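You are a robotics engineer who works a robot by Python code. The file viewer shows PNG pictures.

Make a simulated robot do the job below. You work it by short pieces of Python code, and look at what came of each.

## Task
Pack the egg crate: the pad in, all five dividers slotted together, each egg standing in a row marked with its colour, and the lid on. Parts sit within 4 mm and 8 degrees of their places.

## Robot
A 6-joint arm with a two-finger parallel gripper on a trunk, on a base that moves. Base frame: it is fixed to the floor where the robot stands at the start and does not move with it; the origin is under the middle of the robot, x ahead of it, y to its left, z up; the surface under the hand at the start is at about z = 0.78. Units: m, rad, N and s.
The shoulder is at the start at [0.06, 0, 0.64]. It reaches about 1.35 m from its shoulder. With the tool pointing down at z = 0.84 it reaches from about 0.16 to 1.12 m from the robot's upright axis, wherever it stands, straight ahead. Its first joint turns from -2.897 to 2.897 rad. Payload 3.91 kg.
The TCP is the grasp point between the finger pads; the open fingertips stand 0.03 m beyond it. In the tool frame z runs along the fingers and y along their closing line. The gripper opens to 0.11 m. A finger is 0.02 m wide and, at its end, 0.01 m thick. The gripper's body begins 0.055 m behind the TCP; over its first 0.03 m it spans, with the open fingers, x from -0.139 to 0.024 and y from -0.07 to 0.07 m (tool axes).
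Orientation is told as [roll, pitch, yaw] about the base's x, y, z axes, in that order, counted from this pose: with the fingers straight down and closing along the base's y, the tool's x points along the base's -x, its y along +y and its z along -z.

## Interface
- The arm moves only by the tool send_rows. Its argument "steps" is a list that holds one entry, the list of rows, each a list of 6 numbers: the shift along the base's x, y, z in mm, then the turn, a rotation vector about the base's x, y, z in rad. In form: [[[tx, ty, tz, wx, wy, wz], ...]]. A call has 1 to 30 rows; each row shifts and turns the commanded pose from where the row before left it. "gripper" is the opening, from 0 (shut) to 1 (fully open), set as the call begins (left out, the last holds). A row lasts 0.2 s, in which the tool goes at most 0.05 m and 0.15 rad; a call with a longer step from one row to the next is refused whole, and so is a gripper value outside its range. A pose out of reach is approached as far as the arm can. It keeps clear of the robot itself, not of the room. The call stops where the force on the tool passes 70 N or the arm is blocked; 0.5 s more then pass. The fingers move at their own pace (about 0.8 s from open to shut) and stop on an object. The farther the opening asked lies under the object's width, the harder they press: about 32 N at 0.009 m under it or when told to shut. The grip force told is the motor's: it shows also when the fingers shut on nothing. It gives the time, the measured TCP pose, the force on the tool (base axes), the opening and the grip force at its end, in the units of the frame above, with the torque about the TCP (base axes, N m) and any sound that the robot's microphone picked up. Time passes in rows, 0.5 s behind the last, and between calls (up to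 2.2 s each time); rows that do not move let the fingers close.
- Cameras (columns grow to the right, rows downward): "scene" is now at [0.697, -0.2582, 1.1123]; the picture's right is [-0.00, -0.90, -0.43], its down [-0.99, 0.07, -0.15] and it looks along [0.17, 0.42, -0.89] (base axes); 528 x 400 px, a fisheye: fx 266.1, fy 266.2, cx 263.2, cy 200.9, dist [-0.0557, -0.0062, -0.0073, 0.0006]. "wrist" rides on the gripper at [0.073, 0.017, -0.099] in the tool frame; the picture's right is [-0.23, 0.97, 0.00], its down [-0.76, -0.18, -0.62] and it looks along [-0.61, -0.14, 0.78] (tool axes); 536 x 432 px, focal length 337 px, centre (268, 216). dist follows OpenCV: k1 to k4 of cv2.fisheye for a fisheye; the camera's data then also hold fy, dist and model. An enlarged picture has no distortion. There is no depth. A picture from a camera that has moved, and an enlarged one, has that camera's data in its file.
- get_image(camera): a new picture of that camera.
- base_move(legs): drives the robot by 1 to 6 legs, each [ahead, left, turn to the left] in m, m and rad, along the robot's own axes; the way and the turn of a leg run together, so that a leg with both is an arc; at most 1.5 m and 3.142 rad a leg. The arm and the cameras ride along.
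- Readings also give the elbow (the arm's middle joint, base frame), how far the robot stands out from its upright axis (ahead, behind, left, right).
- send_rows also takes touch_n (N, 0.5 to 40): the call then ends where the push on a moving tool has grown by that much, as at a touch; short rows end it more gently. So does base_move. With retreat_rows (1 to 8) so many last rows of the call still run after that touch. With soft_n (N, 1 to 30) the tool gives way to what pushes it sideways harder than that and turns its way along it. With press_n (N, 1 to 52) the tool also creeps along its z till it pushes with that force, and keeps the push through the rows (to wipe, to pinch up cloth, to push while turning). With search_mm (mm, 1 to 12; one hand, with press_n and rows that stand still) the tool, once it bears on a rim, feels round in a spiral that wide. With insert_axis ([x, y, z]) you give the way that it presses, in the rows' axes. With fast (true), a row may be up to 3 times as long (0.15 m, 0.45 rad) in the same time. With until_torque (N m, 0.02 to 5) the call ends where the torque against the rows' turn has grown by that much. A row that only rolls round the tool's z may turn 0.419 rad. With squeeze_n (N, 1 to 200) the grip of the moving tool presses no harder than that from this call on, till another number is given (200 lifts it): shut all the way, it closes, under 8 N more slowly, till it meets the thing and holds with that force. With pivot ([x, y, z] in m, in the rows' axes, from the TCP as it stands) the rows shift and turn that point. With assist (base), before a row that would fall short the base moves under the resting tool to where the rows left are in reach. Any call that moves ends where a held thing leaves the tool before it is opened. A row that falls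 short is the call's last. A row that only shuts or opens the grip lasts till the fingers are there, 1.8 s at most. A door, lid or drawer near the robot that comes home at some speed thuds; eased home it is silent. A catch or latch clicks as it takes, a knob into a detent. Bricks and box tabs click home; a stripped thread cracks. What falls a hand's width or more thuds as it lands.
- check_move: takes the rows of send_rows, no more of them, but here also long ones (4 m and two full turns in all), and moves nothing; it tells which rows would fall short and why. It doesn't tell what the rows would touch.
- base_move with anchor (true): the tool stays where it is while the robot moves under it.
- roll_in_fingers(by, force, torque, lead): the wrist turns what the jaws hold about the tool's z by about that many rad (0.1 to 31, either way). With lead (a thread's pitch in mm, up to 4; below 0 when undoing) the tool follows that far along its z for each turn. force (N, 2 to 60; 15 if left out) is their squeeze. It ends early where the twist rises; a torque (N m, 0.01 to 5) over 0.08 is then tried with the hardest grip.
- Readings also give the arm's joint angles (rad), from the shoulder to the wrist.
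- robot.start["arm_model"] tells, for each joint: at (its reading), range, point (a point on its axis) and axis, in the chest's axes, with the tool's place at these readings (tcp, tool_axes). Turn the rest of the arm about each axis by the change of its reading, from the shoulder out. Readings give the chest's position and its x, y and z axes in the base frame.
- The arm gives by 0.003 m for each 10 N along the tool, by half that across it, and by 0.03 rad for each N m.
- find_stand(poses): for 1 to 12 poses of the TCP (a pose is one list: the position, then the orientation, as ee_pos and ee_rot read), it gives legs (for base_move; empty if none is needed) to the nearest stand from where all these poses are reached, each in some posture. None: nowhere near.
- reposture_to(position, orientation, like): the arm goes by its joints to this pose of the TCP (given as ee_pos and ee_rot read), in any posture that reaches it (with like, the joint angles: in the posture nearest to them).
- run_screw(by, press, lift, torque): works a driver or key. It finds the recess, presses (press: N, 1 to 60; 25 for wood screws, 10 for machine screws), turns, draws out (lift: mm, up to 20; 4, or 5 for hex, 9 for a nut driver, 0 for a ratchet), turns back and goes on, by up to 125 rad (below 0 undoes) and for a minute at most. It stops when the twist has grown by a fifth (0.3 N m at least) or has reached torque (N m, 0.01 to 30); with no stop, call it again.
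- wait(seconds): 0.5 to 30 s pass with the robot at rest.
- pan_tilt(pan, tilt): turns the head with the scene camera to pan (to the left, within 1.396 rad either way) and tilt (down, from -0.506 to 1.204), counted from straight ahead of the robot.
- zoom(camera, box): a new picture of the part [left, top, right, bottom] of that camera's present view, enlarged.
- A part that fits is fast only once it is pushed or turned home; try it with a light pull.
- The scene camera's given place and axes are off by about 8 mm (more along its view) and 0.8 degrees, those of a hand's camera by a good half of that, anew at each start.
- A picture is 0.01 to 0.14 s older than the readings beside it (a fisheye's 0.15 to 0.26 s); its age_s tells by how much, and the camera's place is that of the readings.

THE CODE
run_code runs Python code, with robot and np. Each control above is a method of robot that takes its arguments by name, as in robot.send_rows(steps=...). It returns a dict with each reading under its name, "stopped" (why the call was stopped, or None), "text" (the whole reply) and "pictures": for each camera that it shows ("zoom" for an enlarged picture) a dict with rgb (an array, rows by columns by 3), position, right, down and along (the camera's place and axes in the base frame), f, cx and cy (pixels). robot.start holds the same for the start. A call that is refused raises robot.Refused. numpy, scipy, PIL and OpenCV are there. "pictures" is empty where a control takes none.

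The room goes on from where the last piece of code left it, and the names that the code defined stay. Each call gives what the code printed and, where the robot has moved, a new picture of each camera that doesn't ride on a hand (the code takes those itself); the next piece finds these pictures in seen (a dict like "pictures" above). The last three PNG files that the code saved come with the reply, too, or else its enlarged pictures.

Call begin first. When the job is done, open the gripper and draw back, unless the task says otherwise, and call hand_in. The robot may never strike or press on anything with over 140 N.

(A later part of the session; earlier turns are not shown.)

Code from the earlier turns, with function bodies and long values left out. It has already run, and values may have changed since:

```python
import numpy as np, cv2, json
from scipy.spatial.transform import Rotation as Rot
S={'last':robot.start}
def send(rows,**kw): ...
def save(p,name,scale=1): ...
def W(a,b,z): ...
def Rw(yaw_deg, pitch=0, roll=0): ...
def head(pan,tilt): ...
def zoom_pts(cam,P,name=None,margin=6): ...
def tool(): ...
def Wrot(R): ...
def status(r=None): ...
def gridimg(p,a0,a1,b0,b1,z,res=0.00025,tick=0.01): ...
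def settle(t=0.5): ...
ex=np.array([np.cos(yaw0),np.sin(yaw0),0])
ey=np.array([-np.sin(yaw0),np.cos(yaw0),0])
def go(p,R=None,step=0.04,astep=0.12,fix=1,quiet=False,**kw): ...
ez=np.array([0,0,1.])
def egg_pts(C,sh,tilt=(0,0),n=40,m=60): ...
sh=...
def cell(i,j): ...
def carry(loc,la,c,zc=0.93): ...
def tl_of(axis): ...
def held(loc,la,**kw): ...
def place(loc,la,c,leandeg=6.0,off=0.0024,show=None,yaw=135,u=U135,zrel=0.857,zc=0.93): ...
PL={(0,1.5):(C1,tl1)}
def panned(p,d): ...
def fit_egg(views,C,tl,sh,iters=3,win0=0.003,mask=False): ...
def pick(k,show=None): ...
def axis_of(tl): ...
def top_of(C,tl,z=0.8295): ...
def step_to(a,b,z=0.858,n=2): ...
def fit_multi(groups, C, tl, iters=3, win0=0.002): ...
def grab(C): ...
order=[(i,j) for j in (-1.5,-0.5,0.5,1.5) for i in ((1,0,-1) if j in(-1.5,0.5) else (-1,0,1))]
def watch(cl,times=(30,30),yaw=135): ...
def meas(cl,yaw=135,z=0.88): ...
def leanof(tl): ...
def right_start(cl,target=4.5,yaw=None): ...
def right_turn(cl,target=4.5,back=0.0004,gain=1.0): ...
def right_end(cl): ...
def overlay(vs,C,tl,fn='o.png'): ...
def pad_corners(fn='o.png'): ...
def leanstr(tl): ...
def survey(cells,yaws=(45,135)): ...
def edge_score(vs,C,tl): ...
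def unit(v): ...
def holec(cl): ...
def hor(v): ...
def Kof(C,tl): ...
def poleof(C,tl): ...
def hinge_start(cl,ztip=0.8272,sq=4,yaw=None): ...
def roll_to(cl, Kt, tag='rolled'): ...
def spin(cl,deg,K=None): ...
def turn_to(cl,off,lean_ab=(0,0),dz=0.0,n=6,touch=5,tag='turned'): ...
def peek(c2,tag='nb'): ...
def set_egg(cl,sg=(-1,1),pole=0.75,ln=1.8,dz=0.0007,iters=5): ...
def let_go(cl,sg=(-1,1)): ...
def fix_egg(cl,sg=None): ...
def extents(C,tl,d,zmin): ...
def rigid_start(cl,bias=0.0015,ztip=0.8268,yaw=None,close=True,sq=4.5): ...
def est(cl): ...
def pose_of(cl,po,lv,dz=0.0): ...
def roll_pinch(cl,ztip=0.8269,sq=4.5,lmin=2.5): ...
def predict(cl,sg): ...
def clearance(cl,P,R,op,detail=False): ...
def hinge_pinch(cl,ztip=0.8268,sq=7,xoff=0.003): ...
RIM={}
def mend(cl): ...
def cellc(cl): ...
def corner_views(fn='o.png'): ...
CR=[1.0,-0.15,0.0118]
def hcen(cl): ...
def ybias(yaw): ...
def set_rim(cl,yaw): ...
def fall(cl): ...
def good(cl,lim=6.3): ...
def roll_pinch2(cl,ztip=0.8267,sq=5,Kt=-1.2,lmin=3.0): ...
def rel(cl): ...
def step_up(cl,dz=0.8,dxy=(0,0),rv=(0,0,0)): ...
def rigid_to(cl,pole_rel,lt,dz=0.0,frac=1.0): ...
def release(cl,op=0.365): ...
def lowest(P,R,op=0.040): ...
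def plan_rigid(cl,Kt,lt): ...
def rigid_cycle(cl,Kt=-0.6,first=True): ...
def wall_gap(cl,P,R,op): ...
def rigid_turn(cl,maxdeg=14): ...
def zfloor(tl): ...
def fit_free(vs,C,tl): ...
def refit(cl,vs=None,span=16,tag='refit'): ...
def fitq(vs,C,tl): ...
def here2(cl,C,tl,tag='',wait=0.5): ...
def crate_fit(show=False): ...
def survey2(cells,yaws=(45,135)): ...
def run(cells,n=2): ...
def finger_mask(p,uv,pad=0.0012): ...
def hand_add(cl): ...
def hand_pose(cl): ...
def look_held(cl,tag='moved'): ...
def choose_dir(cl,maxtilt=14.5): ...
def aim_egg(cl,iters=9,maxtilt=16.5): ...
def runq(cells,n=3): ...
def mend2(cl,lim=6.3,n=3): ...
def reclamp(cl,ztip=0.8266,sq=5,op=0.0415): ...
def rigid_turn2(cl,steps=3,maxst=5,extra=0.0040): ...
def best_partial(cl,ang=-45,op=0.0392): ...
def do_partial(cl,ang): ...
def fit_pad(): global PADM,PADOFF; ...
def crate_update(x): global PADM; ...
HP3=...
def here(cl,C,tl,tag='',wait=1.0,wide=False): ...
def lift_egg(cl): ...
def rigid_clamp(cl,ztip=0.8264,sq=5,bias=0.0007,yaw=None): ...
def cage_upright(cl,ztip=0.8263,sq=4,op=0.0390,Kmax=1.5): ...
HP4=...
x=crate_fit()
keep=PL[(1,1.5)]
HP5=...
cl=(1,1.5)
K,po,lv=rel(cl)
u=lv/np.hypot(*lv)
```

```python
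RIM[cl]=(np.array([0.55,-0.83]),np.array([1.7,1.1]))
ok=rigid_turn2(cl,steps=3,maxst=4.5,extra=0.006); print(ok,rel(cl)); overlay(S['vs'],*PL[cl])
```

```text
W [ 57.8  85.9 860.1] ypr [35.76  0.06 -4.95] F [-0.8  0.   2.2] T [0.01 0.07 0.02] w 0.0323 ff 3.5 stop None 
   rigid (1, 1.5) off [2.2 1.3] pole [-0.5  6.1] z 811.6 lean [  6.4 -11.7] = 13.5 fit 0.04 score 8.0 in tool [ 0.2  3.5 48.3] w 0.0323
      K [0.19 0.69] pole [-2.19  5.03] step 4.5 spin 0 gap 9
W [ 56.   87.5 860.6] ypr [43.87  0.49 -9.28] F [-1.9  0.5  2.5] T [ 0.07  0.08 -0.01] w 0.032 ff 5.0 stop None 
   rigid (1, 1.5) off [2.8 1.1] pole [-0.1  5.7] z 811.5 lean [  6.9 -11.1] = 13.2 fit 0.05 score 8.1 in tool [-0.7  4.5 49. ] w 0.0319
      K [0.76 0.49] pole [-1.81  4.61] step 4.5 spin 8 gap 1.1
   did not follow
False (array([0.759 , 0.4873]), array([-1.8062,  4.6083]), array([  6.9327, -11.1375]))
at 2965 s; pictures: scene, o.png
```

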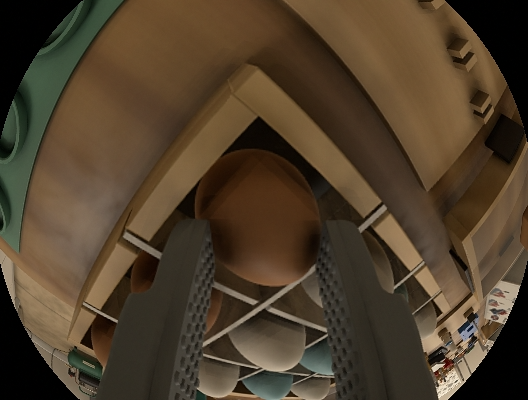

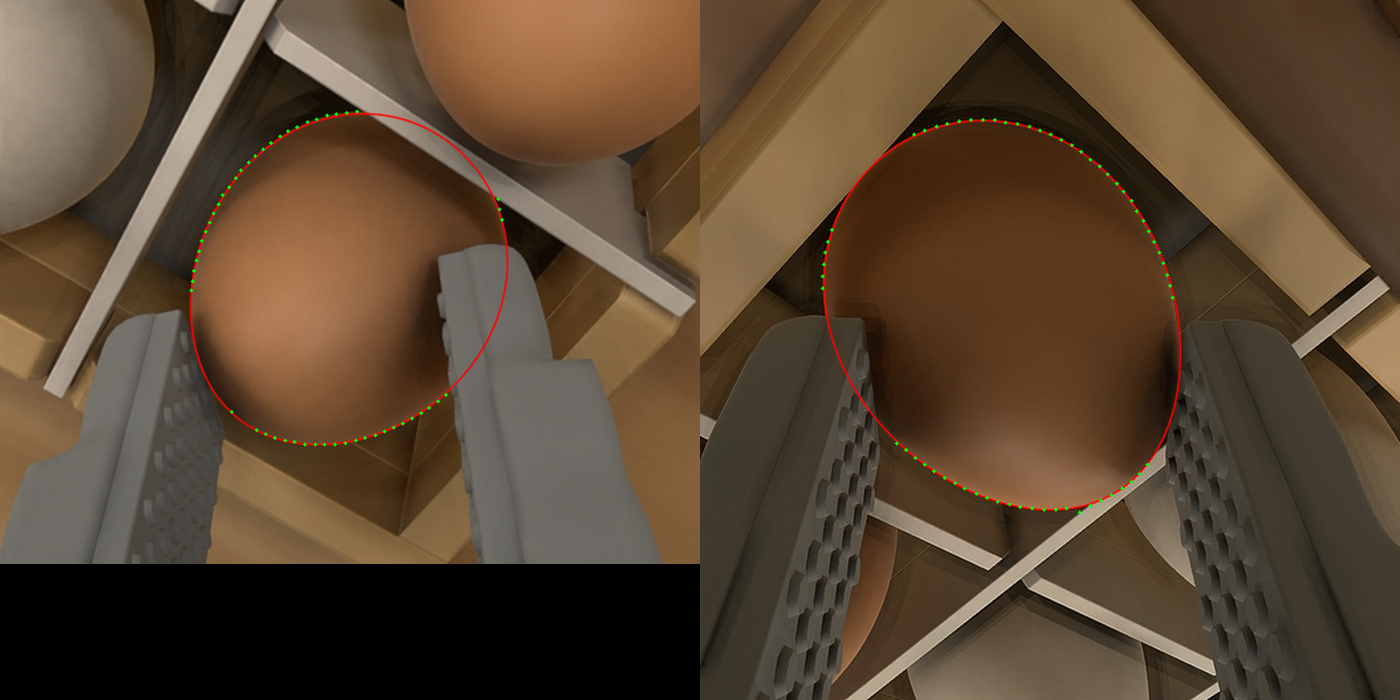

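```python
def cage_level(cl,yaw,op=0.042,ztip=0.8268):
    C,tl=PL[cl]; R=Rw(yaw); y_=R[:,1]; p0,p1=extents(C,tl,y_,ztip+0.001); P=(p0+p1)/2; P[2]=ztip+0.030; ln,w_=leanof(tl); P=P+y_*np.sign(y_@w_)*0.0015
    send([[0]*6]*4,gripper=0.0385/0.11); send([[0,0,1,0,0,0]]*2); send([[0]*6]*3,gripper=op/0.11)
    go(P+ez*0.003,R,step=0.001,astep=0.02,fix=0,quiet=True); go(P,R,step=0.001,fix=0,touch_n=2.5)
    PL[cl]=here2(cl,C,tl,'caged',0.8); print('     ',rel(cl))
def push_step(cl,mm,ztip=0.8269):
    C,tl=PL[cl]; tp,Rt=tool(); v=S['v']; P=tp-v*mm/1000; P[2]=ztip+0.030
    n=max(2,int(mm/0.5)); send([list((P-tp)*1000/n)+[0,0,0]]*n+[[0]*6]*2); status(); t1,_=tool()
    PL[cl]=here2(cl,C+hor(t1-tp)*0.6,tl,'pushed',0.5); K,po,lv=rel(cl); print('      K',np.round(K,2),'pole',np.round(po,2))
cage_level(cl,38)
y_=tool()[1][:,1]; S['v']=unit(hor(y_))*np.sign(y_@leanof(PL[cl][1])[1])
for k in range(3):
    push_step(cl,2.0)
    if PL[cl][0][2]>0.8130: break
overlay(S['vs'],*PL[cl])
```

```text
W [ 60.6  81.6 856.1] ypr [38.04  0.03  0.05] F [ 0.4 -0.5  0.1] T [ 0.01 -0.01 -0.02] w 0.0418 ff 0.0 stop None 
   caged (1, 1.5) off [4.  1.3] pole [-2.4  6.9] z 812.4 lean [ 15.4 -13.6] = 20.9 fit 0.14 score 6.2 in tool [-1.8  3.3 43.8] w 0.0418
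      (array([1.6053, 0.7549]), array([-4.0744,  5.7714]), array([ 15.3503, -13.5578]))
W [ 59.5  84.3 857.6] ypr [38.05  0.01  0.03] F [ 0.6 -0.2 -1. ] T [-0.01 -0.02 -0.01] w 0.0418 ff 0.1 stop None 
   pushed (1, 1.5) off [4.6 1.6] pole [-2.6  7. ] z 810.9 lean [ 17.5 -13.1] = 22.4 fit 0.07 score 8.5 in tool [-1.8  0.2 46.6] w 0.0418
      K [2.19 1.08] pole [-4.29  5.93]
W [ 58.6  86.1 857.4] ypr [37.99  0.02 -0.14] F [ 0.  -2.2  2. ] T [-0.1  -0.06 -0.02] w 0.0417 ff 1.0 stop None 
   pushed (1, 1.5) off [4.1 2.5] pole [-2.8  7.3] z 810.9 lean [ 16.8 -11.6] = 20.9 fit 0.06 score 8.8 in tool [-1.4 -0.5 46.5] w 0.0417
      K [1.69 1.94] pole [-4.53  6.22]
W [ 57.6  86.8 857.8] ypr [37.96 -0.01 -0.26] F [ 1.8 -3.1  3.6] T [-0.13 -0.12 -0.02] w 0.0425 ff 2.0 stop None 
   pushed (1, 1.5) off [3.4 2.8] pole [-3.2  7.3] z 811.0 lean [ 15.9 -11. ] = 19.7 fit 0.04 score 8.8 in tool [-1.4 -1.  46.8] w 0.0425
      K [0.97 2.14] pole [-4.91  6.2 ]
at 2978 s; pictures: scene, o.png
```

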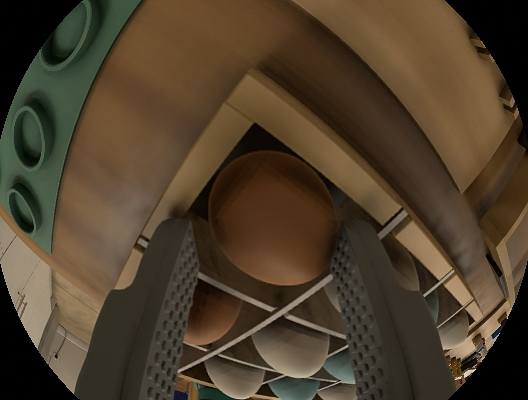

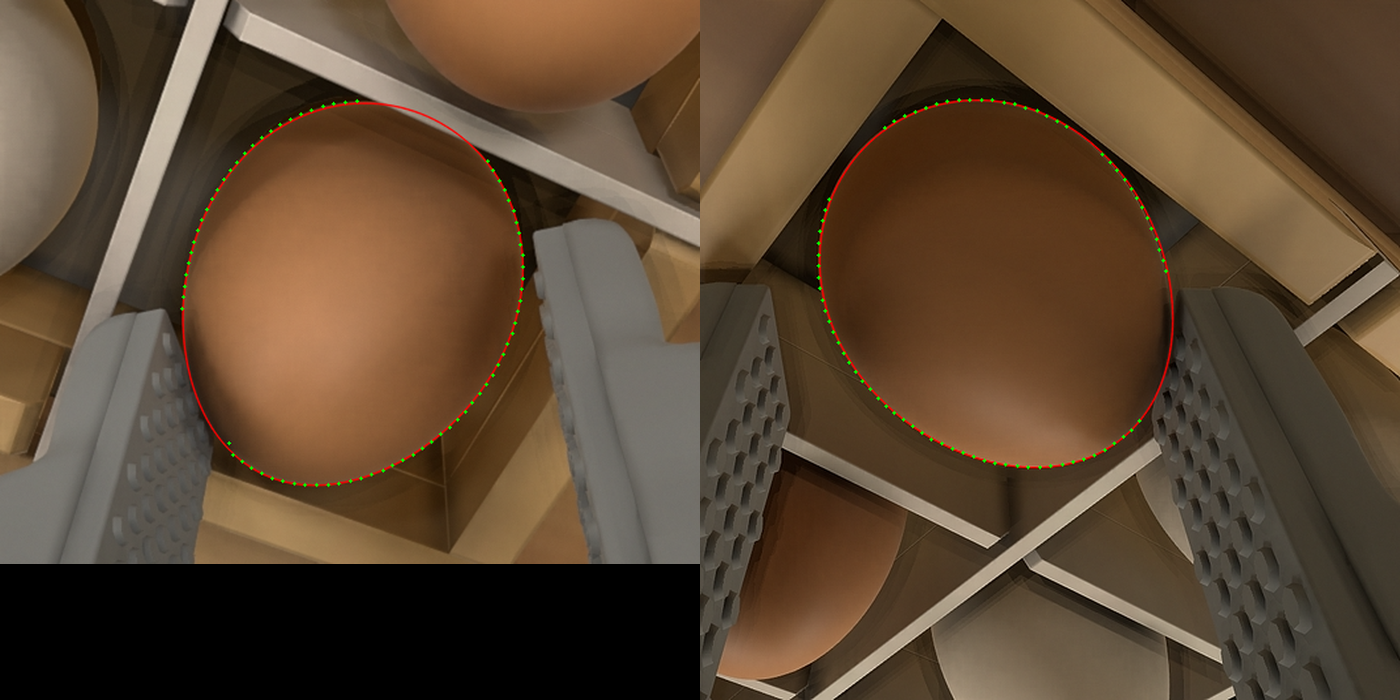

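```python
v=S['v']; send([list(v*0.7)+[0,0,0]]*5+[[0]*6]*2); status(); release(cl,0.42)
x=crate_fit(); keep=PL[(1,1.5)]; crate_update(x); PL[(1,1.5)]=keep
def pad_fit(show=True):
    # pad edges at the four corners, from straight above
    if abs(S['r']['head pan, tilt'][1])>0.01: head(0,0)
    ims=[]
    for sa,sb in ((1,1),(1,-1),(-1,-1),(-1,1)):
        a_=sa*84+CR[0]+CR[2]*sb*112; b_=sb*112+CR[1]-CR[2]*sa*84
        go(W((a_-sa*7)/1000-0.110,(b_-sb*7)/1000,0.905),Rw(0),fix=0,quiet=True); settle(1.2)
        z=zoom_pts('scene',[W((a_+sa*a)/1000,(b_+sb*b)/1000,0.800) for a in(-18,8) for b in (-18,8)],margin=4)
        z=dict(z); z['rgb']=np.clip(z['rgb'].astype(float)*1.9,0,255).astype(np.uint8)
        a0,a1=sorted(((a_-sa*14)/1000,(a_+sa*4)/1000)); b0,b1=sorted(((b_-sb*14)/1000,(b_+sb*4)/1000))
        im=gridimg(z,a0,a1,b0,b1,0.7963,0.00004,0.002)[:448,:448].copy()
        y=int(round((a1-a_/1000)/0.00004)); x_=int(round((b1-b_/1000)/0.00004))
        for t_ in range(0,448,12): cv2.line(im,(t_,y),(t_+3,y),(0,255,0),1); cv2.line(im,(x_,t_),(x_,t_+3),(0,255,0),1)
        ims.append(im)
    save(np.vstack([np.hstack(ims[:2]),np.hstack([ims[3],ims[2]])]),'o.png')
pad_fit()
```

```text
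W [ 58.8  84.6 856.8] ypr [38.05  0.01  0.05] F [-0.3 -0.3  0.1] T [-0.02  0.01 -0.01] w 0.0419 ff 0.0 stop None 
   free (1, 1.5) off [4.2 1.4] pole [-3.7  7.3] z 810.7 lean [ 19.  -14.1] = 24.4 fit 0.05 score 10.0
crate [ 1.9754  0.0203 -0.0091] size 0.01 n 42 res 0.1
at 2998 s; pictures: scene, o.png
```

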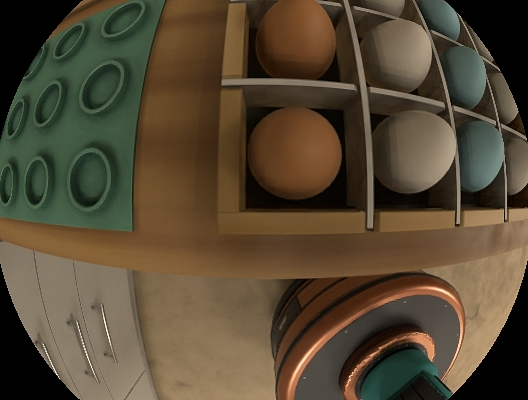

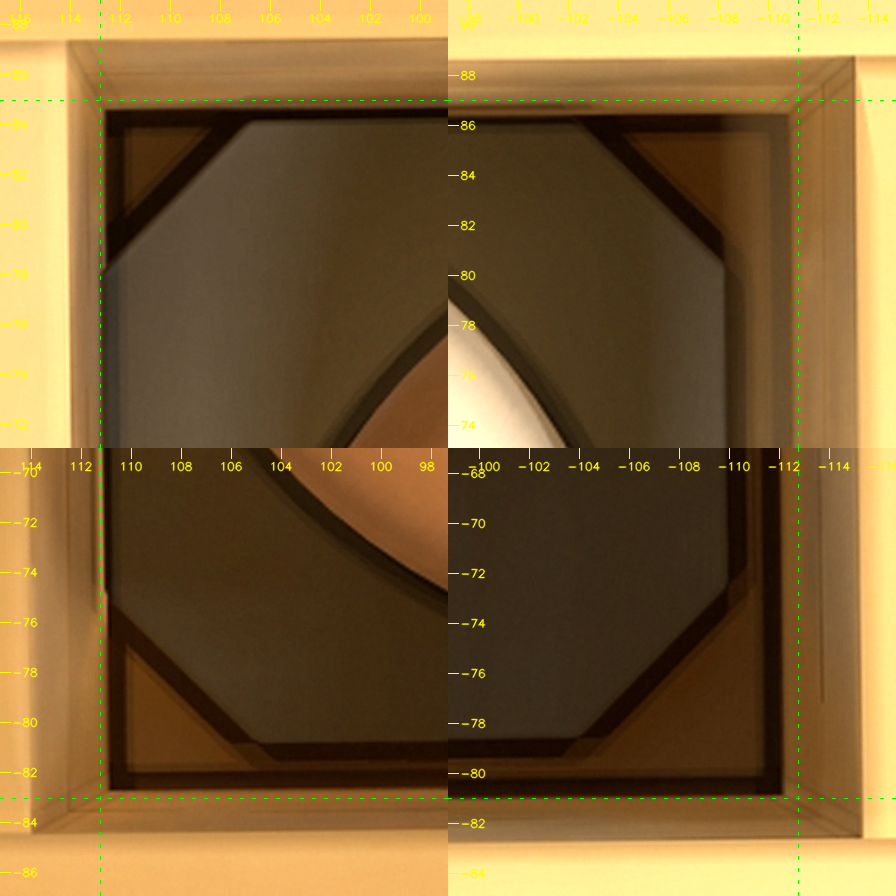

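```python
PADOFF=np.array([0.6,1.25,0.0]); PADM=list(np.array(CR)+PADOFF); head(0,0.54)
cl=(1,1.5); rigid_clamp(cl,ztip=0.8263,sq=5,bias=0.0005,yaw=49)
RIM[cl]=(RIM[cl][0],hcen(cl)+ybias(49)); print(rel(cl))
if S['r']['contact_force'][2]<3.8:
    ok=rigid_turn2(cl,steps=3,maxst=5,extra=0.005); print(ok,rel(cl))
overlay(S['vs'],*PL[cl])
```

```text
before (1, 1.5) off [4.1 1.5] pole [-3.7  7.4] z 810.7 lean [ 18.9 -14.1] = 24.3 fit 0.05 score 10.0
   rest K [3.29 2.16] centre [2.05 1.99] r 1.25 aim dir [ 0.8 -0.6]
   yaw 49 open 41.8 clear 14.0
W [ 62.9  84.1 856.2] ypr [48.97 -0.16 -0.09] F [-0.8 -0.3  0.4] T [-0.03  0.01 -0.02] w 0.0423 ff 0.0 stop None 
W [ 63.1  83.7 856.6] ypr [48.97 -0.05 -0.07] F [0.6 0.3 0.3] T [-0.03 -0.    0.02] w 0.0349 ff 4.8 stop None 
   clamped (1, 1.5) off [4.  1.6] pole [-3.4  6.8] z 810.8 lean [ 17.7 -12.6] = 22.3 fit 0.09 score 8.3 in tool [ 0.7  3.7 45.8] w 0.0349
(array([1.5463, 0.1762]), array([-5.0135,  4.853 ]), array([ 17.7286, -12.6397]))
(array([1.1503, 0.1193]), array([-5.4094,  4.7961]), array([ 17.7286, -12.6397]))
W [ 58.9  86.1 857.2] ypr [48.96 -0.45 -5.64] F [0.3 0.8 3.1] T [0.05 0.02 0.01] w 0.035 ff 4.5 stop None 
   rigid (1, 1.5) off [3.4 1.3] pole [-2.1  5.3] z 811.3 lean [13.1 -9.7] = 16.5 fit 0.06 score 8.3 in tool [ 0.6  3.7 45.8] w 0.035
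      K [ 0.74 -0.3 ] pole [-4.12  3.29] step 5.0 spin 0 gap 1.7
W [ 55.9  88.5 857.7] ypr [ 49.    -0.74 -10.82] F [-2.1  0.7  4.3] T [ 0.15  0.15 -0.02] w 0.0345 ff 4.1 stop None 
   rigid (1, 1.5) off [3.6 1.3] pole [-1.   4.5] z 811.5 lean [11.1 -7.7] = 13.7 fit 0.06 score 8.0 in tool [ 0.6  4.1 46.2] w 0.0345
      K [ 1.1  -0.34] pole [-3.02  2.51] step 5.0 spin 0 gap 0.4
W [ 54.7  88.7 857.8] ypr [ 49.01  -1.35 -12.89] F [-1.1  0.6  4.8] T [0.06 0.07 0.01] w 0.0346 ff 3.4 stop None 
   rigid (1, 1.5) off [3.8 1. ] pole [-0.3  4. ] z 811.7 lean [ 9.9 -7.3] = 12.4 fit 0.06 score 8.2 in tool [ 0.5  4.3 46.4] w 0.0346
      K [ 1.35 -0.7 ] pole [-2.31  2.  ] step 2.0 spin 0 gap 0.5
True (array([ 1.3545, -0.7006]), array([-2.311 ,  1.9976]), array([ 9.9063, -7.2922]))
at 3016 s; pictures: scene, o.png
```

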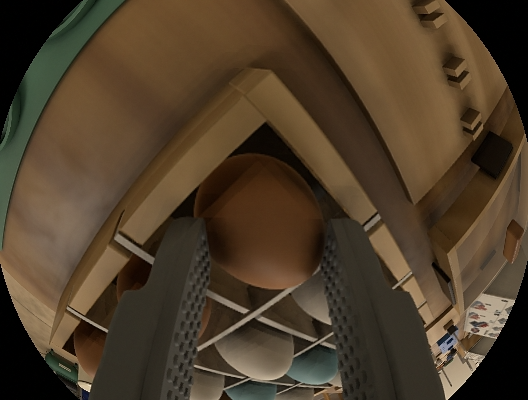

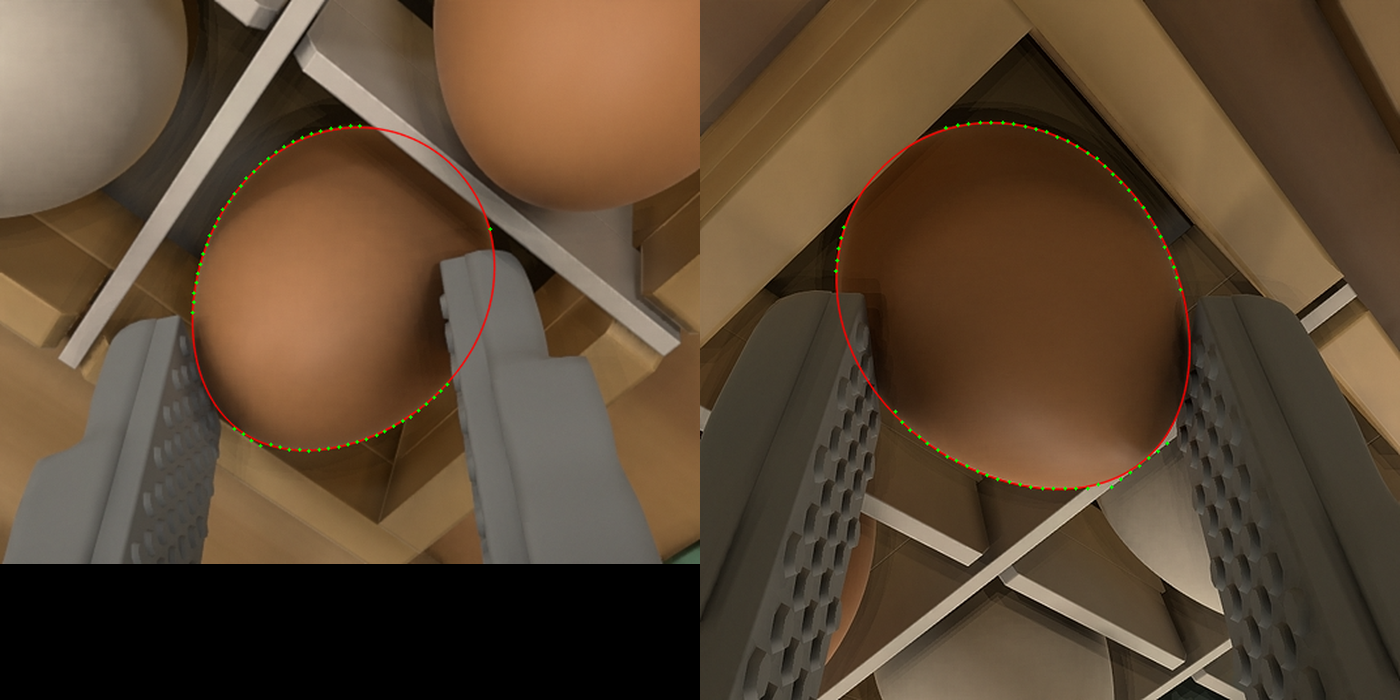

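```python
K,po,lv=rel(cl); u=lv/np.hypot(*lv)
step_up(cl,1.6,-u*0.5)
if S['r']['contact_force'][2]>1.5 and S['r']['grip_width']>0.034: step_up(cl,0.7,-u*0.2)
tp,Rt=tool(); print(wall_gap(cl,tp,Rt,S['r']['grip_width']+0.004)); overlay(S['vs'],*PL[cl])
```

```text
W [ 54.5  88.6 858.8] ypr [ 49.04  -1.28 -12.94] F [0.1 1.1 1.1] T [0.   0.02 0.02] w 0.0336 ff 5.2 stop None 
   step (1, 1.5) off [4.1 0.6] pole [0.7 3.1] z 811.9 lean [ 8.1 -6.1] = 10.2 fit 0.05 score 8.2 in tool [ 0.4  3.9 47.2] w 0.0335
      K [ 1.66 -1.13] pole [-1.35  1.13]
1.5343090975864726
at 3019 s; pictures: scene, o.png
```

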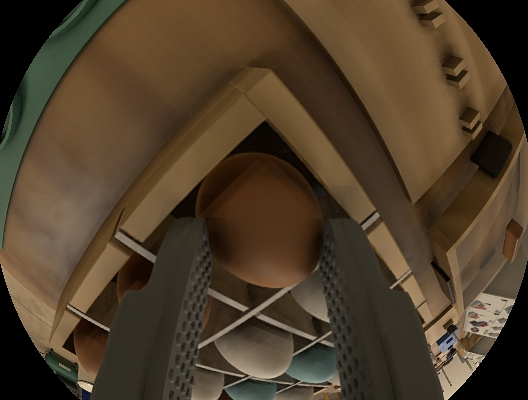

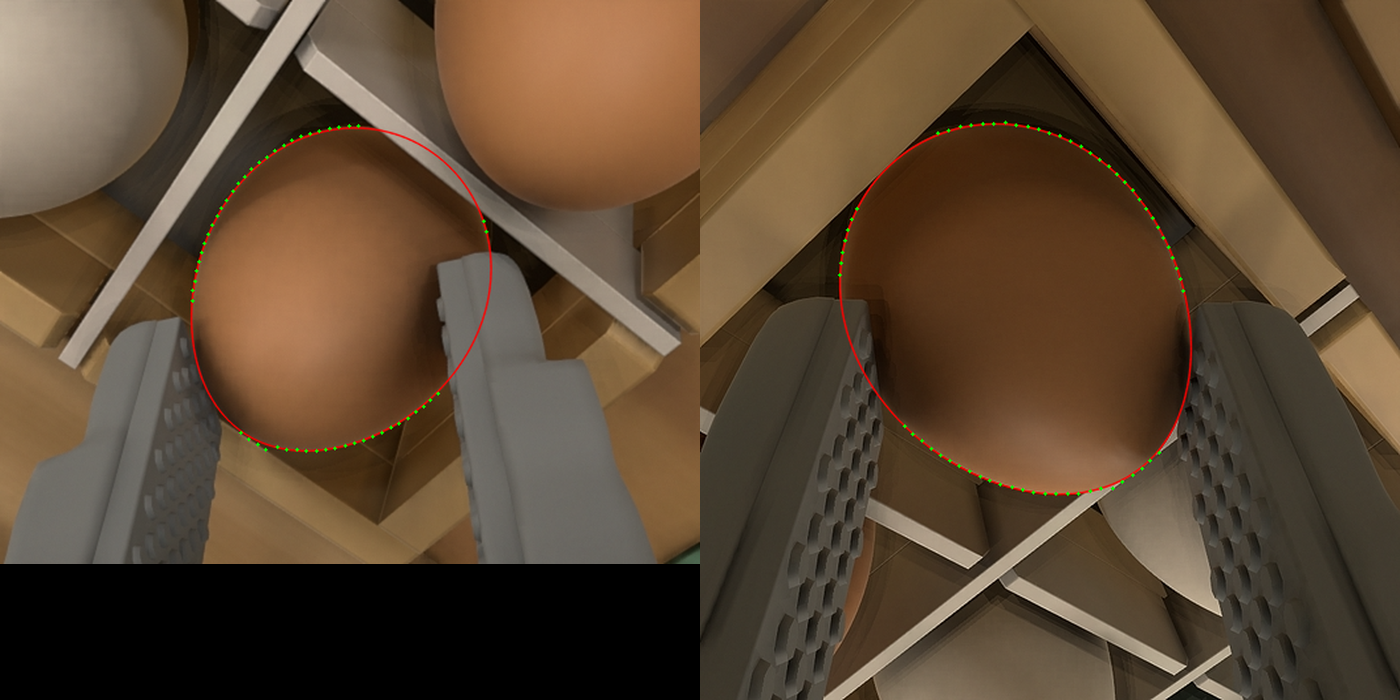

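```python
for k in range(4):
    K,po,lv=rel(cl); u=lv/np.hypot(*lv); tp,Rt=tool(); g=wall_gap(cl,tp,Rt,S['r']['grip_width']+0.004)
    if po@u>-0.1 or np.hypot(*lv)<5.5 or S['r']['grip_width']<0.029 or S['r']['contact_force'][2]>3.5: break
    step_up(cl,0.8,-u*np.clip(K@u-1.3,0,0.7 if g>0.5 else 0.0))
tp,Rt=tool(); print(wall_gap(cl,tp,Rt,S['r']['grip_width']+0.004)); overlay(S['vs'],*PL[cl])
```

```text
W [ 53.6  89.2 859.8] ypr [ 49.04  -1.25 -12.91] F [-1.1  0.5  0.5] T [ 0.04 -0.   -0.02] w 0.0328 ff 2.6 stop None 
   step (1, 1.5) off [3.7 0.9] pole [1.3 2.8] z 812.0 lean [ 5.9 -4.8] = 7.6 fit 0.06 score 8.1 in tool [ 0.4  3.5 48.2] w 0.0328
      K [ 1.4  -0.93] pole [-0.76  0.83]
W [ 53.8  89.1 859.8] ypr [ 49.04  -1.27 -12.97] F [ 0.2 -0.4  0.6] T [0.06 0.02 0.  ] w 0.0331 ff 2.5 stop None 
   step (1, 1.5) off [3.8 0.8] pole [1.4 2.8] z 812.0 lean [ 5.8 -4.9] = 7.6 fit 0.06 score 8.1 in tool [ 0.4  3.6 48.2] w 0.0331
      K [ 1.46 -1.01] pole [-0.69  0.8 ]
W [ 53.8  89.1 859.8] ypr [ 49.04  -1.27 -12.98] F [-0.3 -0.5  0.1] T [-0.   -0.02  0.03] w 0.0331 ff 2.7 stop None 
   step (1, 1.5) off [3.8 0.7] pole [1.4 2.7] z 812.0 lean [ 5.8 -4.8] = 7.6 fit 0.06 score 8.0 in tool [ 0.4  3.6 48.2] w 0.0331
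      K [ 1.48 -1.05] pole [-0.66  0.74]
W [ 52.7  89.8 861. ] ypr [ 49.04  -1.16 -12.91] F [-1.   0.1  1.7] T [ 0.06 -0.02 -0.04] w 0.0311 ff 4.5 stop None 
   step (1, 1.5) off [2.9 1.3] pole [1.5 2.6] z 812.2 lean [ 3.3 -3.3] = 4.6 fit 0.06 score 8.1 in tool [ 0.3  3.5 49.3] w 0.0307
      K [ 0.66 -0.59] pole [-0.55  0.62]
1.5217367453305002
at 3024 s; pictures: scene, o.png
```

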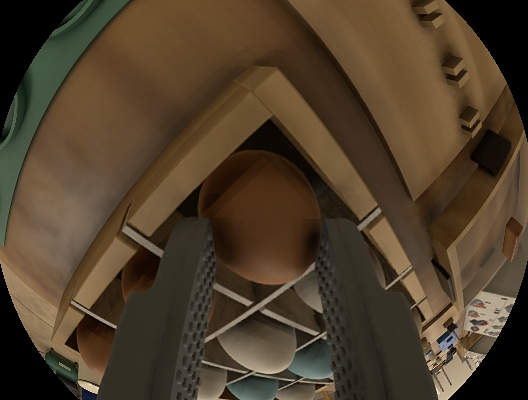

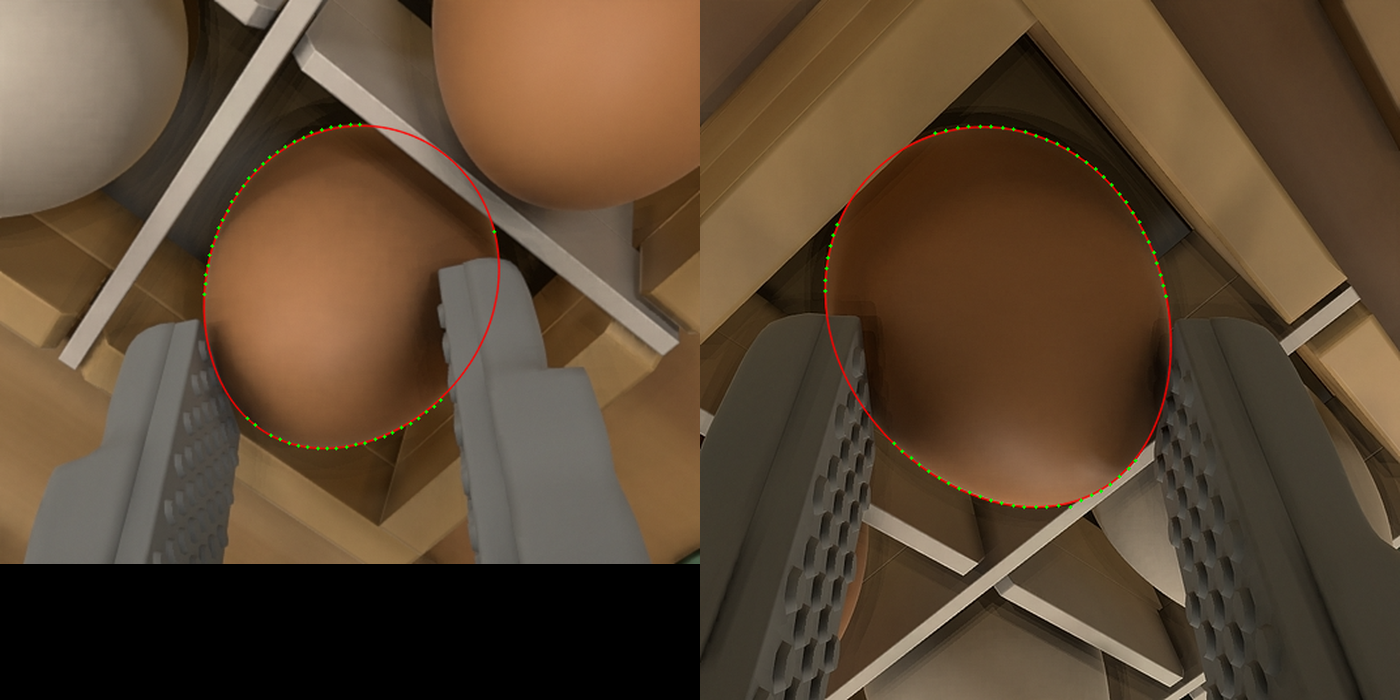

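```python
def roll_level(cl,lt,roll_left=0.0,ztip=0.8312):
    C,tl=PL[cl]; tp,Rt=tool(); o,po,lv=est(cl); yaw=Wrot(Rt)[0]; R=Rw(yaw,0,np.radians(roll_left)); y_=R[:,1]
    C1,tl1=pose_of(cl,po,np.array(lt)); Pts=egg_pts(C1,sh,tl1,200,120); z_=R[:,2]; T=top_of(C1,tl1,ztip); m=((Pts-T)@z_)<0; s_=(Pts[m]-T)@y_; mid=(Pts[m][s_.argmin()]+Pts[m][s_.argmax()])/2
    # keep the present offset along the finger's width
    T0=top_of(C,tl,ztip); xo=(T0-tp)@Rt[:,0]
    P=T+y_*((mid-T)@y_+0.0003)-z_*0.030-R[:,0]*xo
    rv=Rot.from_matrix(R@Rt.T).as_rotvec(); n=8; tip0=tp+Rt[:,2]*0.03; tip1=P+z_*0.03; rows=[]; p=tp
    for i in range(1,n+1):
        Ri=Rot.from_rotvec(rv*i/n).as_matrix()@Rt; q=tip0+(tip1-tip0)*i/n-Ri[:,2]*0.03; rows.append(list((q-p)*1000)+list(rv/n)); p=q
    print('gap',wall_gap(cl,P,R,0.031))
    send(rows+[[0]*6]*2); status(); PL[cl]=here2(cl,C1,tl1,'rolled',0.6); K,po,l2=rel(cl); print('      K',np.round(K,2),'pole',np.round(po,2))
roll_level(cl,(1.5,-2.5),-6.5)
K,po,lv=rel(cl)
if np.hypot(*po)<1.6 and S['r']['contact_force'][2]<6: roll_level(cl,(-1.0,-1.0),0)
overlay(S['vs'],*PL[cl])
```

```text
gap 9
W [ 55.6  87.6 863.5] ypr [49.07 -0.06 -6.79] F [ 1.4 -0.3  5.9] T [-0.05 -0.06 -0.01] w 0.0276 ff 2.7 stop None 
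   rolled (1, 1.5) off [2.4 1.6] pole [1.4 2.8] z 812.0 lean [ 2.6 -3. ] = 3.9 fit 0.08 score 7.9 in tool [-0.2  2.6 51.6] w 0.0276
      K [ 0.25 -0.27] pole [-0.69  0.83]
at 3027 s; pictures: scene, o.png
```

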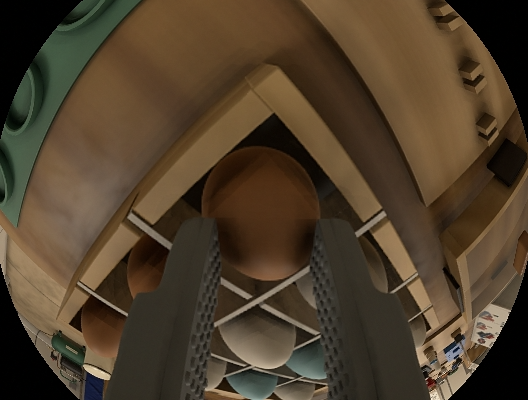

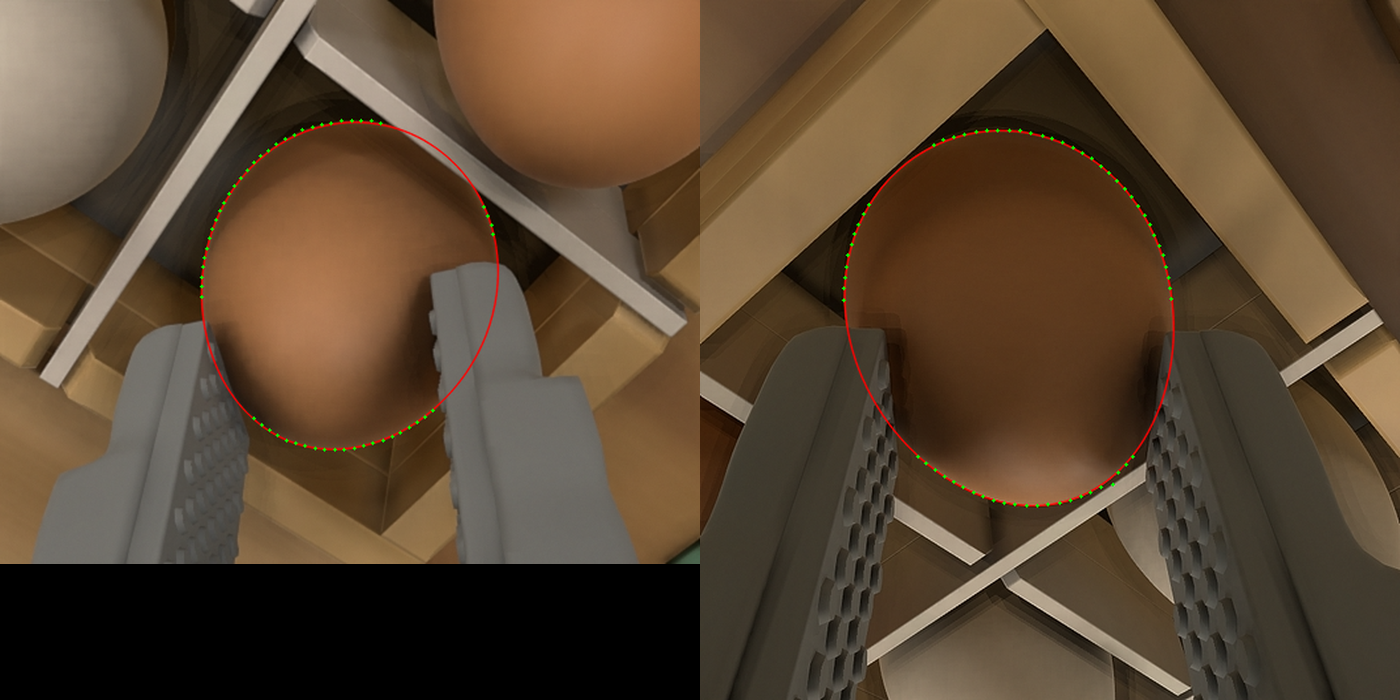

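```python
def roll_by(cl,lt,gain=0.7,lever=39):
    C,tl=PL[cl]; o,po,lv=est(cl); d=np.radians(np.array(lt)-lv)*lever*gain; n=max(2,int(np.hypot(*d)/0.6))
    send([list((ex*d[0]+ey*d[1])/n)+[0,0,0]]*n+[[0]*6]*2); status(); C1,tl1=pose_of(cl,po,lv+(np.array(lt)-lv)*gain)
    PL[cl]=here2(cl,C1,tl1,'rolled',0.6); K,po,l2=rel(cl); print('      K',np.round(K,2),'pole',np.round(po,2))
for k in range(4):
    roll_by(cl,(-2.6,0.7),0.6 if k==0 else 0.8)
    K,po,lv=rel(cl)
    if np.hypot(*(lv-[-2.6,0.7]))<0.9 or np.hypot(*K)>2.0 or S['r']['contact_force'][2]>8: break
overlay(S['vs'],*PL[cl])
```

```text
W [ 53.6  89.3 864.1] ypr [49.12 -0.07 -7.11] F [ 1.3 -1.   6.8] T [-0.05 -0.11  0.  ] w 0.0266 ff 3.7 stop None 
   rolled (1, 1.5) off [1.1 2.6] pole [1.1 3. ] z 812.0 lean [ 0.1 -0.8] = 0.8 fit 0.07 score 7.8 in tool [-0.2  2.  52.3] w 0.0266
      K [-0.94  0.68] pole [-1.    0.99]
W [ 52.5  90.2 864.5] ypr [49.12 -0.07 -7.15] F [ 1.1 -1.1  6.4] T [-0.1  -0.1   0.02] w 0.0261 ff 2.7 stop None 
   rolled (1, 1.5) off [0.5 3.1] pole [0.9 3. ] z 812.1 lean [-1.1  0.4] = 1.1 fit 0.06 score 7.5 in tool [-0.2  1.5 52.6] w 0.0261
      K [-1.51  1.15] pole [-1.12  1.02]
W [ 51.6  91.1 864.8] ypr [49.14 -0.12 -7.06] F [ 0.9 -2.2  9.1] T [-0.15 -0.15  0.01] w 0.0255 ff 4.6 stop None 
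   rolled (1, 1.5) off [-0.2  3.8] pole [0.7 3.1] z 812.0 lean [-2.1  1.6] = 2.7 fit 0.06 score 7.2 in tool [-0.1  1.1 53. ] w 0.0255
      K [-2.14  1.7 ] pole [-1.37  1.1 ]
at 3032 s; pictures: scene, o.png
```

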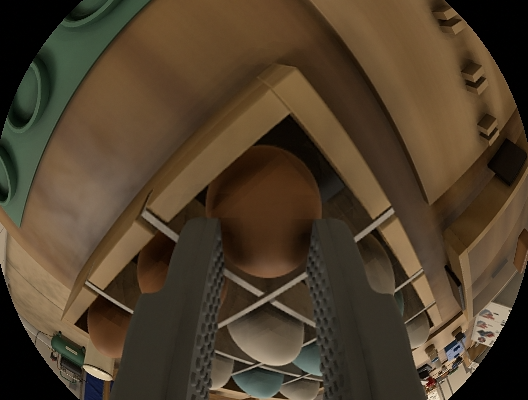

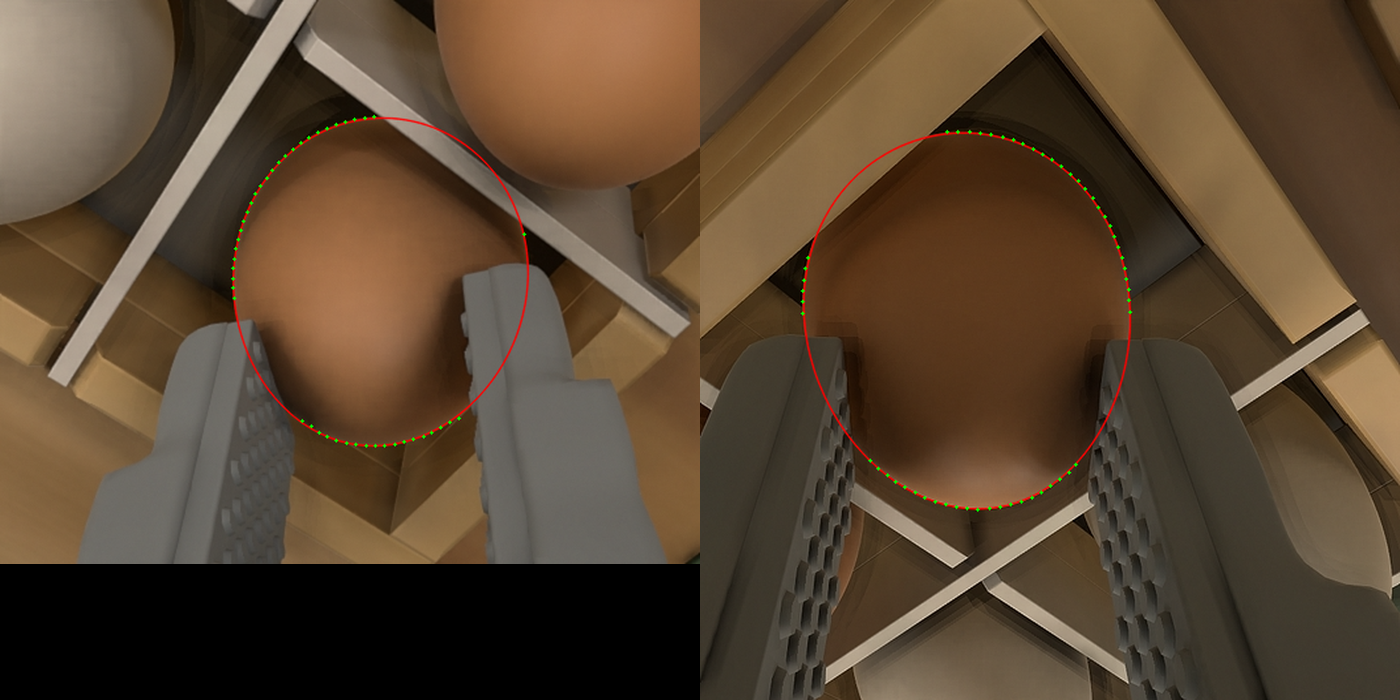

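```python
release(cl,0.365); x=crate_fit(); keep=PL[(1,1.5)]; crate_update(x); PL[(1,1.5)]=keep; head(0,0.54); GV=survey2(order); fit_pad()
```

```text
free (1, 1.5) off [-0.7  3.4] pole [0.7 3.2] z 812.1 lean [-3.6  0.5] = 3.6 fit 0.06 score 9.8
crate [ 2.0865 -0.0747 -0.009 ] size 0.15 n 42 res 0.12
(-1, -1.5) lean [15.5 -8.6] = 18.0 | in crate [ 4.3 -1.4] = 4.5 | K [ 1.7 -1.6] 2.36 fit 0.06
(-1, -0.5) lean [15.8 -0.6] = 16.1 | in crate [5.3 0.8] = 5.3 | K [ 2.7 -0.3] 2.72 fit 0.06
(-1, 0.5) lean [  9.9 -10.3] = 14.4 | in crate [ 3.2 -1.9] = 3.7 | K [ 1.4 -1.9] 2.32 fit 0.06
(-1, 1.5) lean [-7.4 13.3] = 15.4 | in crate [-2.2  4.5] = 5.0 | K [-1.8  1.6] 2.44 fit 0.08
(0, -1.5) lean [ 11.4 -10.1] = 15.4 | in crate [ 3.7 -1.9] = 4.1 | K [ 1.6 -1.8] 2.46 fit 0.06
(0, -0.5) lean [18.7 -4.9] = 19.8 | in crate [ 4.  -1.4] = 4.2 | K [ 1. -2.] 2.28 fit 0.06
(0, 0.5) lean [14.1 -8.8] = 16.9 | in crate [ 4.  -1.4] = 4.2 | K [ 1.6 -1.6] 2.24 fit 0.05
   refit (0, 1.5) off [5.  1.7] pole [-5.   3.3] z 811.4 lean [24. -4.] = 25.1 fit 0.15 score 7.9
(0, 1.5) lean [18.4  1.4] = 18.8 | in crate [4.9 1.8] = 5.2 | K [2.  0.4] 2.01 fit 0.06
(1, -1.5) lean [20.8 -8.1] = 22.9 | in crate [ 4.8 -1.1] = 4.9 | K [ 1.6 -1.4] 2.09 fit 0.05
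(1, -0.5) lean [-9.9 11.8] = 15.6 | in crate [-2.7  3.8] = 4.7 | K [-2.1  1.1] 2.34 fit 0.08
(1, 0.5) lean [13.7 -8.7] = 16.5 | in crate [ 4.  -0.8] = 4.1 | K [ 1.7 -1. ] 1.92 fit 0.06
(1, 1.5) lean [-3.9  0.7] = 3.9 | in crate [-2.5  2.8] = 3.7 | K [-2.6  1.4] 2.98 fit 0.09
pad [ 2.755   1.439  -0.0137  2.3271] rel crate [ 0.6685  1.5137 -0.0047] res [-0.28  0.19  0.03 -0.12  0.08  0.11  0.15 -0.03 -0.14  0.02 -0.05  0.14  0.05]
at 3104 s; pictures: scene, o.png
```

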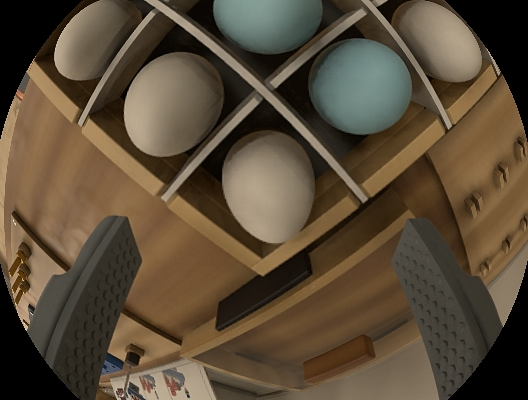

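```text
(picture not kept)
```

```python
HP6=HP4.replace("    send([[0]*6]*9,gripper=0,squeeze_n=sq); status()\n","    if probe: return P\n    send([[0]*6]*9,gripper=0,squeeze_n=sq); status()\n").replace("xoff=0.003):","xoff=0.003,probe=False):"); exec(HP6)
cl=(1,-1.5); P=hinge_pinch(cl,probe=True)
for k in range(7):
    p0,_=tool(); e=(P-p0)*500; e[2]=-0.4
    r=send([list(e)+[0,0,0]]+[[0]*6]*4); status()
    if r['contact_force'][2]>1.3 or tool()[0][2]<0.8548: break
tp,Rt=tool(); print(wall_gap(cl,tp,Rt,S['r']['grip_width']))
```

```text
before (1, -1.5) off [ 6.  -0.2] pole [-2.5  3. ] z 811.0 lean [20.4 -7.8] = 22.4 fit 0.05 score 9.1
   rest K [5.06 0.12] centre [3.64 1.81] r 2.2 aim dir [ 0.93 -0.36]
   yaw 159.1 open 40.4 clear 15.1
W [ 68.7 -87.4 856.2] ypr [159.14   0.06  -0.1 ] F [-0.5 -0.5  0.2] T [-0.01 -0.    0.01] w 0.0411 ff 0.0 stop None 
W [ 68.7 -87.4 856.3] ypr [159.14   0.05  -0.1 ] F [-0.1 -0.4 -0.2] T [-0.04  0.01 -0.02] w 0.0411 ff 0.1 stop None 
W [ 69.1 -87.  855.9] ypr [159.16   0.07  -0.06] F [1.  0.2 1.1] T [-0.06 -0.    0.03] w 0.0411 ff 0.1 stop None 
W [ 69.  -87.1 855.8] ypr [159.18   0.11  -0.06] F [2.1 1.3 3. ] T [-0.05  0.02 -0.01] w 0.0408 ff 0.0 stop None 
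-0.6318844108275243
at 3115 s; pictures: scene, 9461_zoom.png, 9464_zoom.png
```

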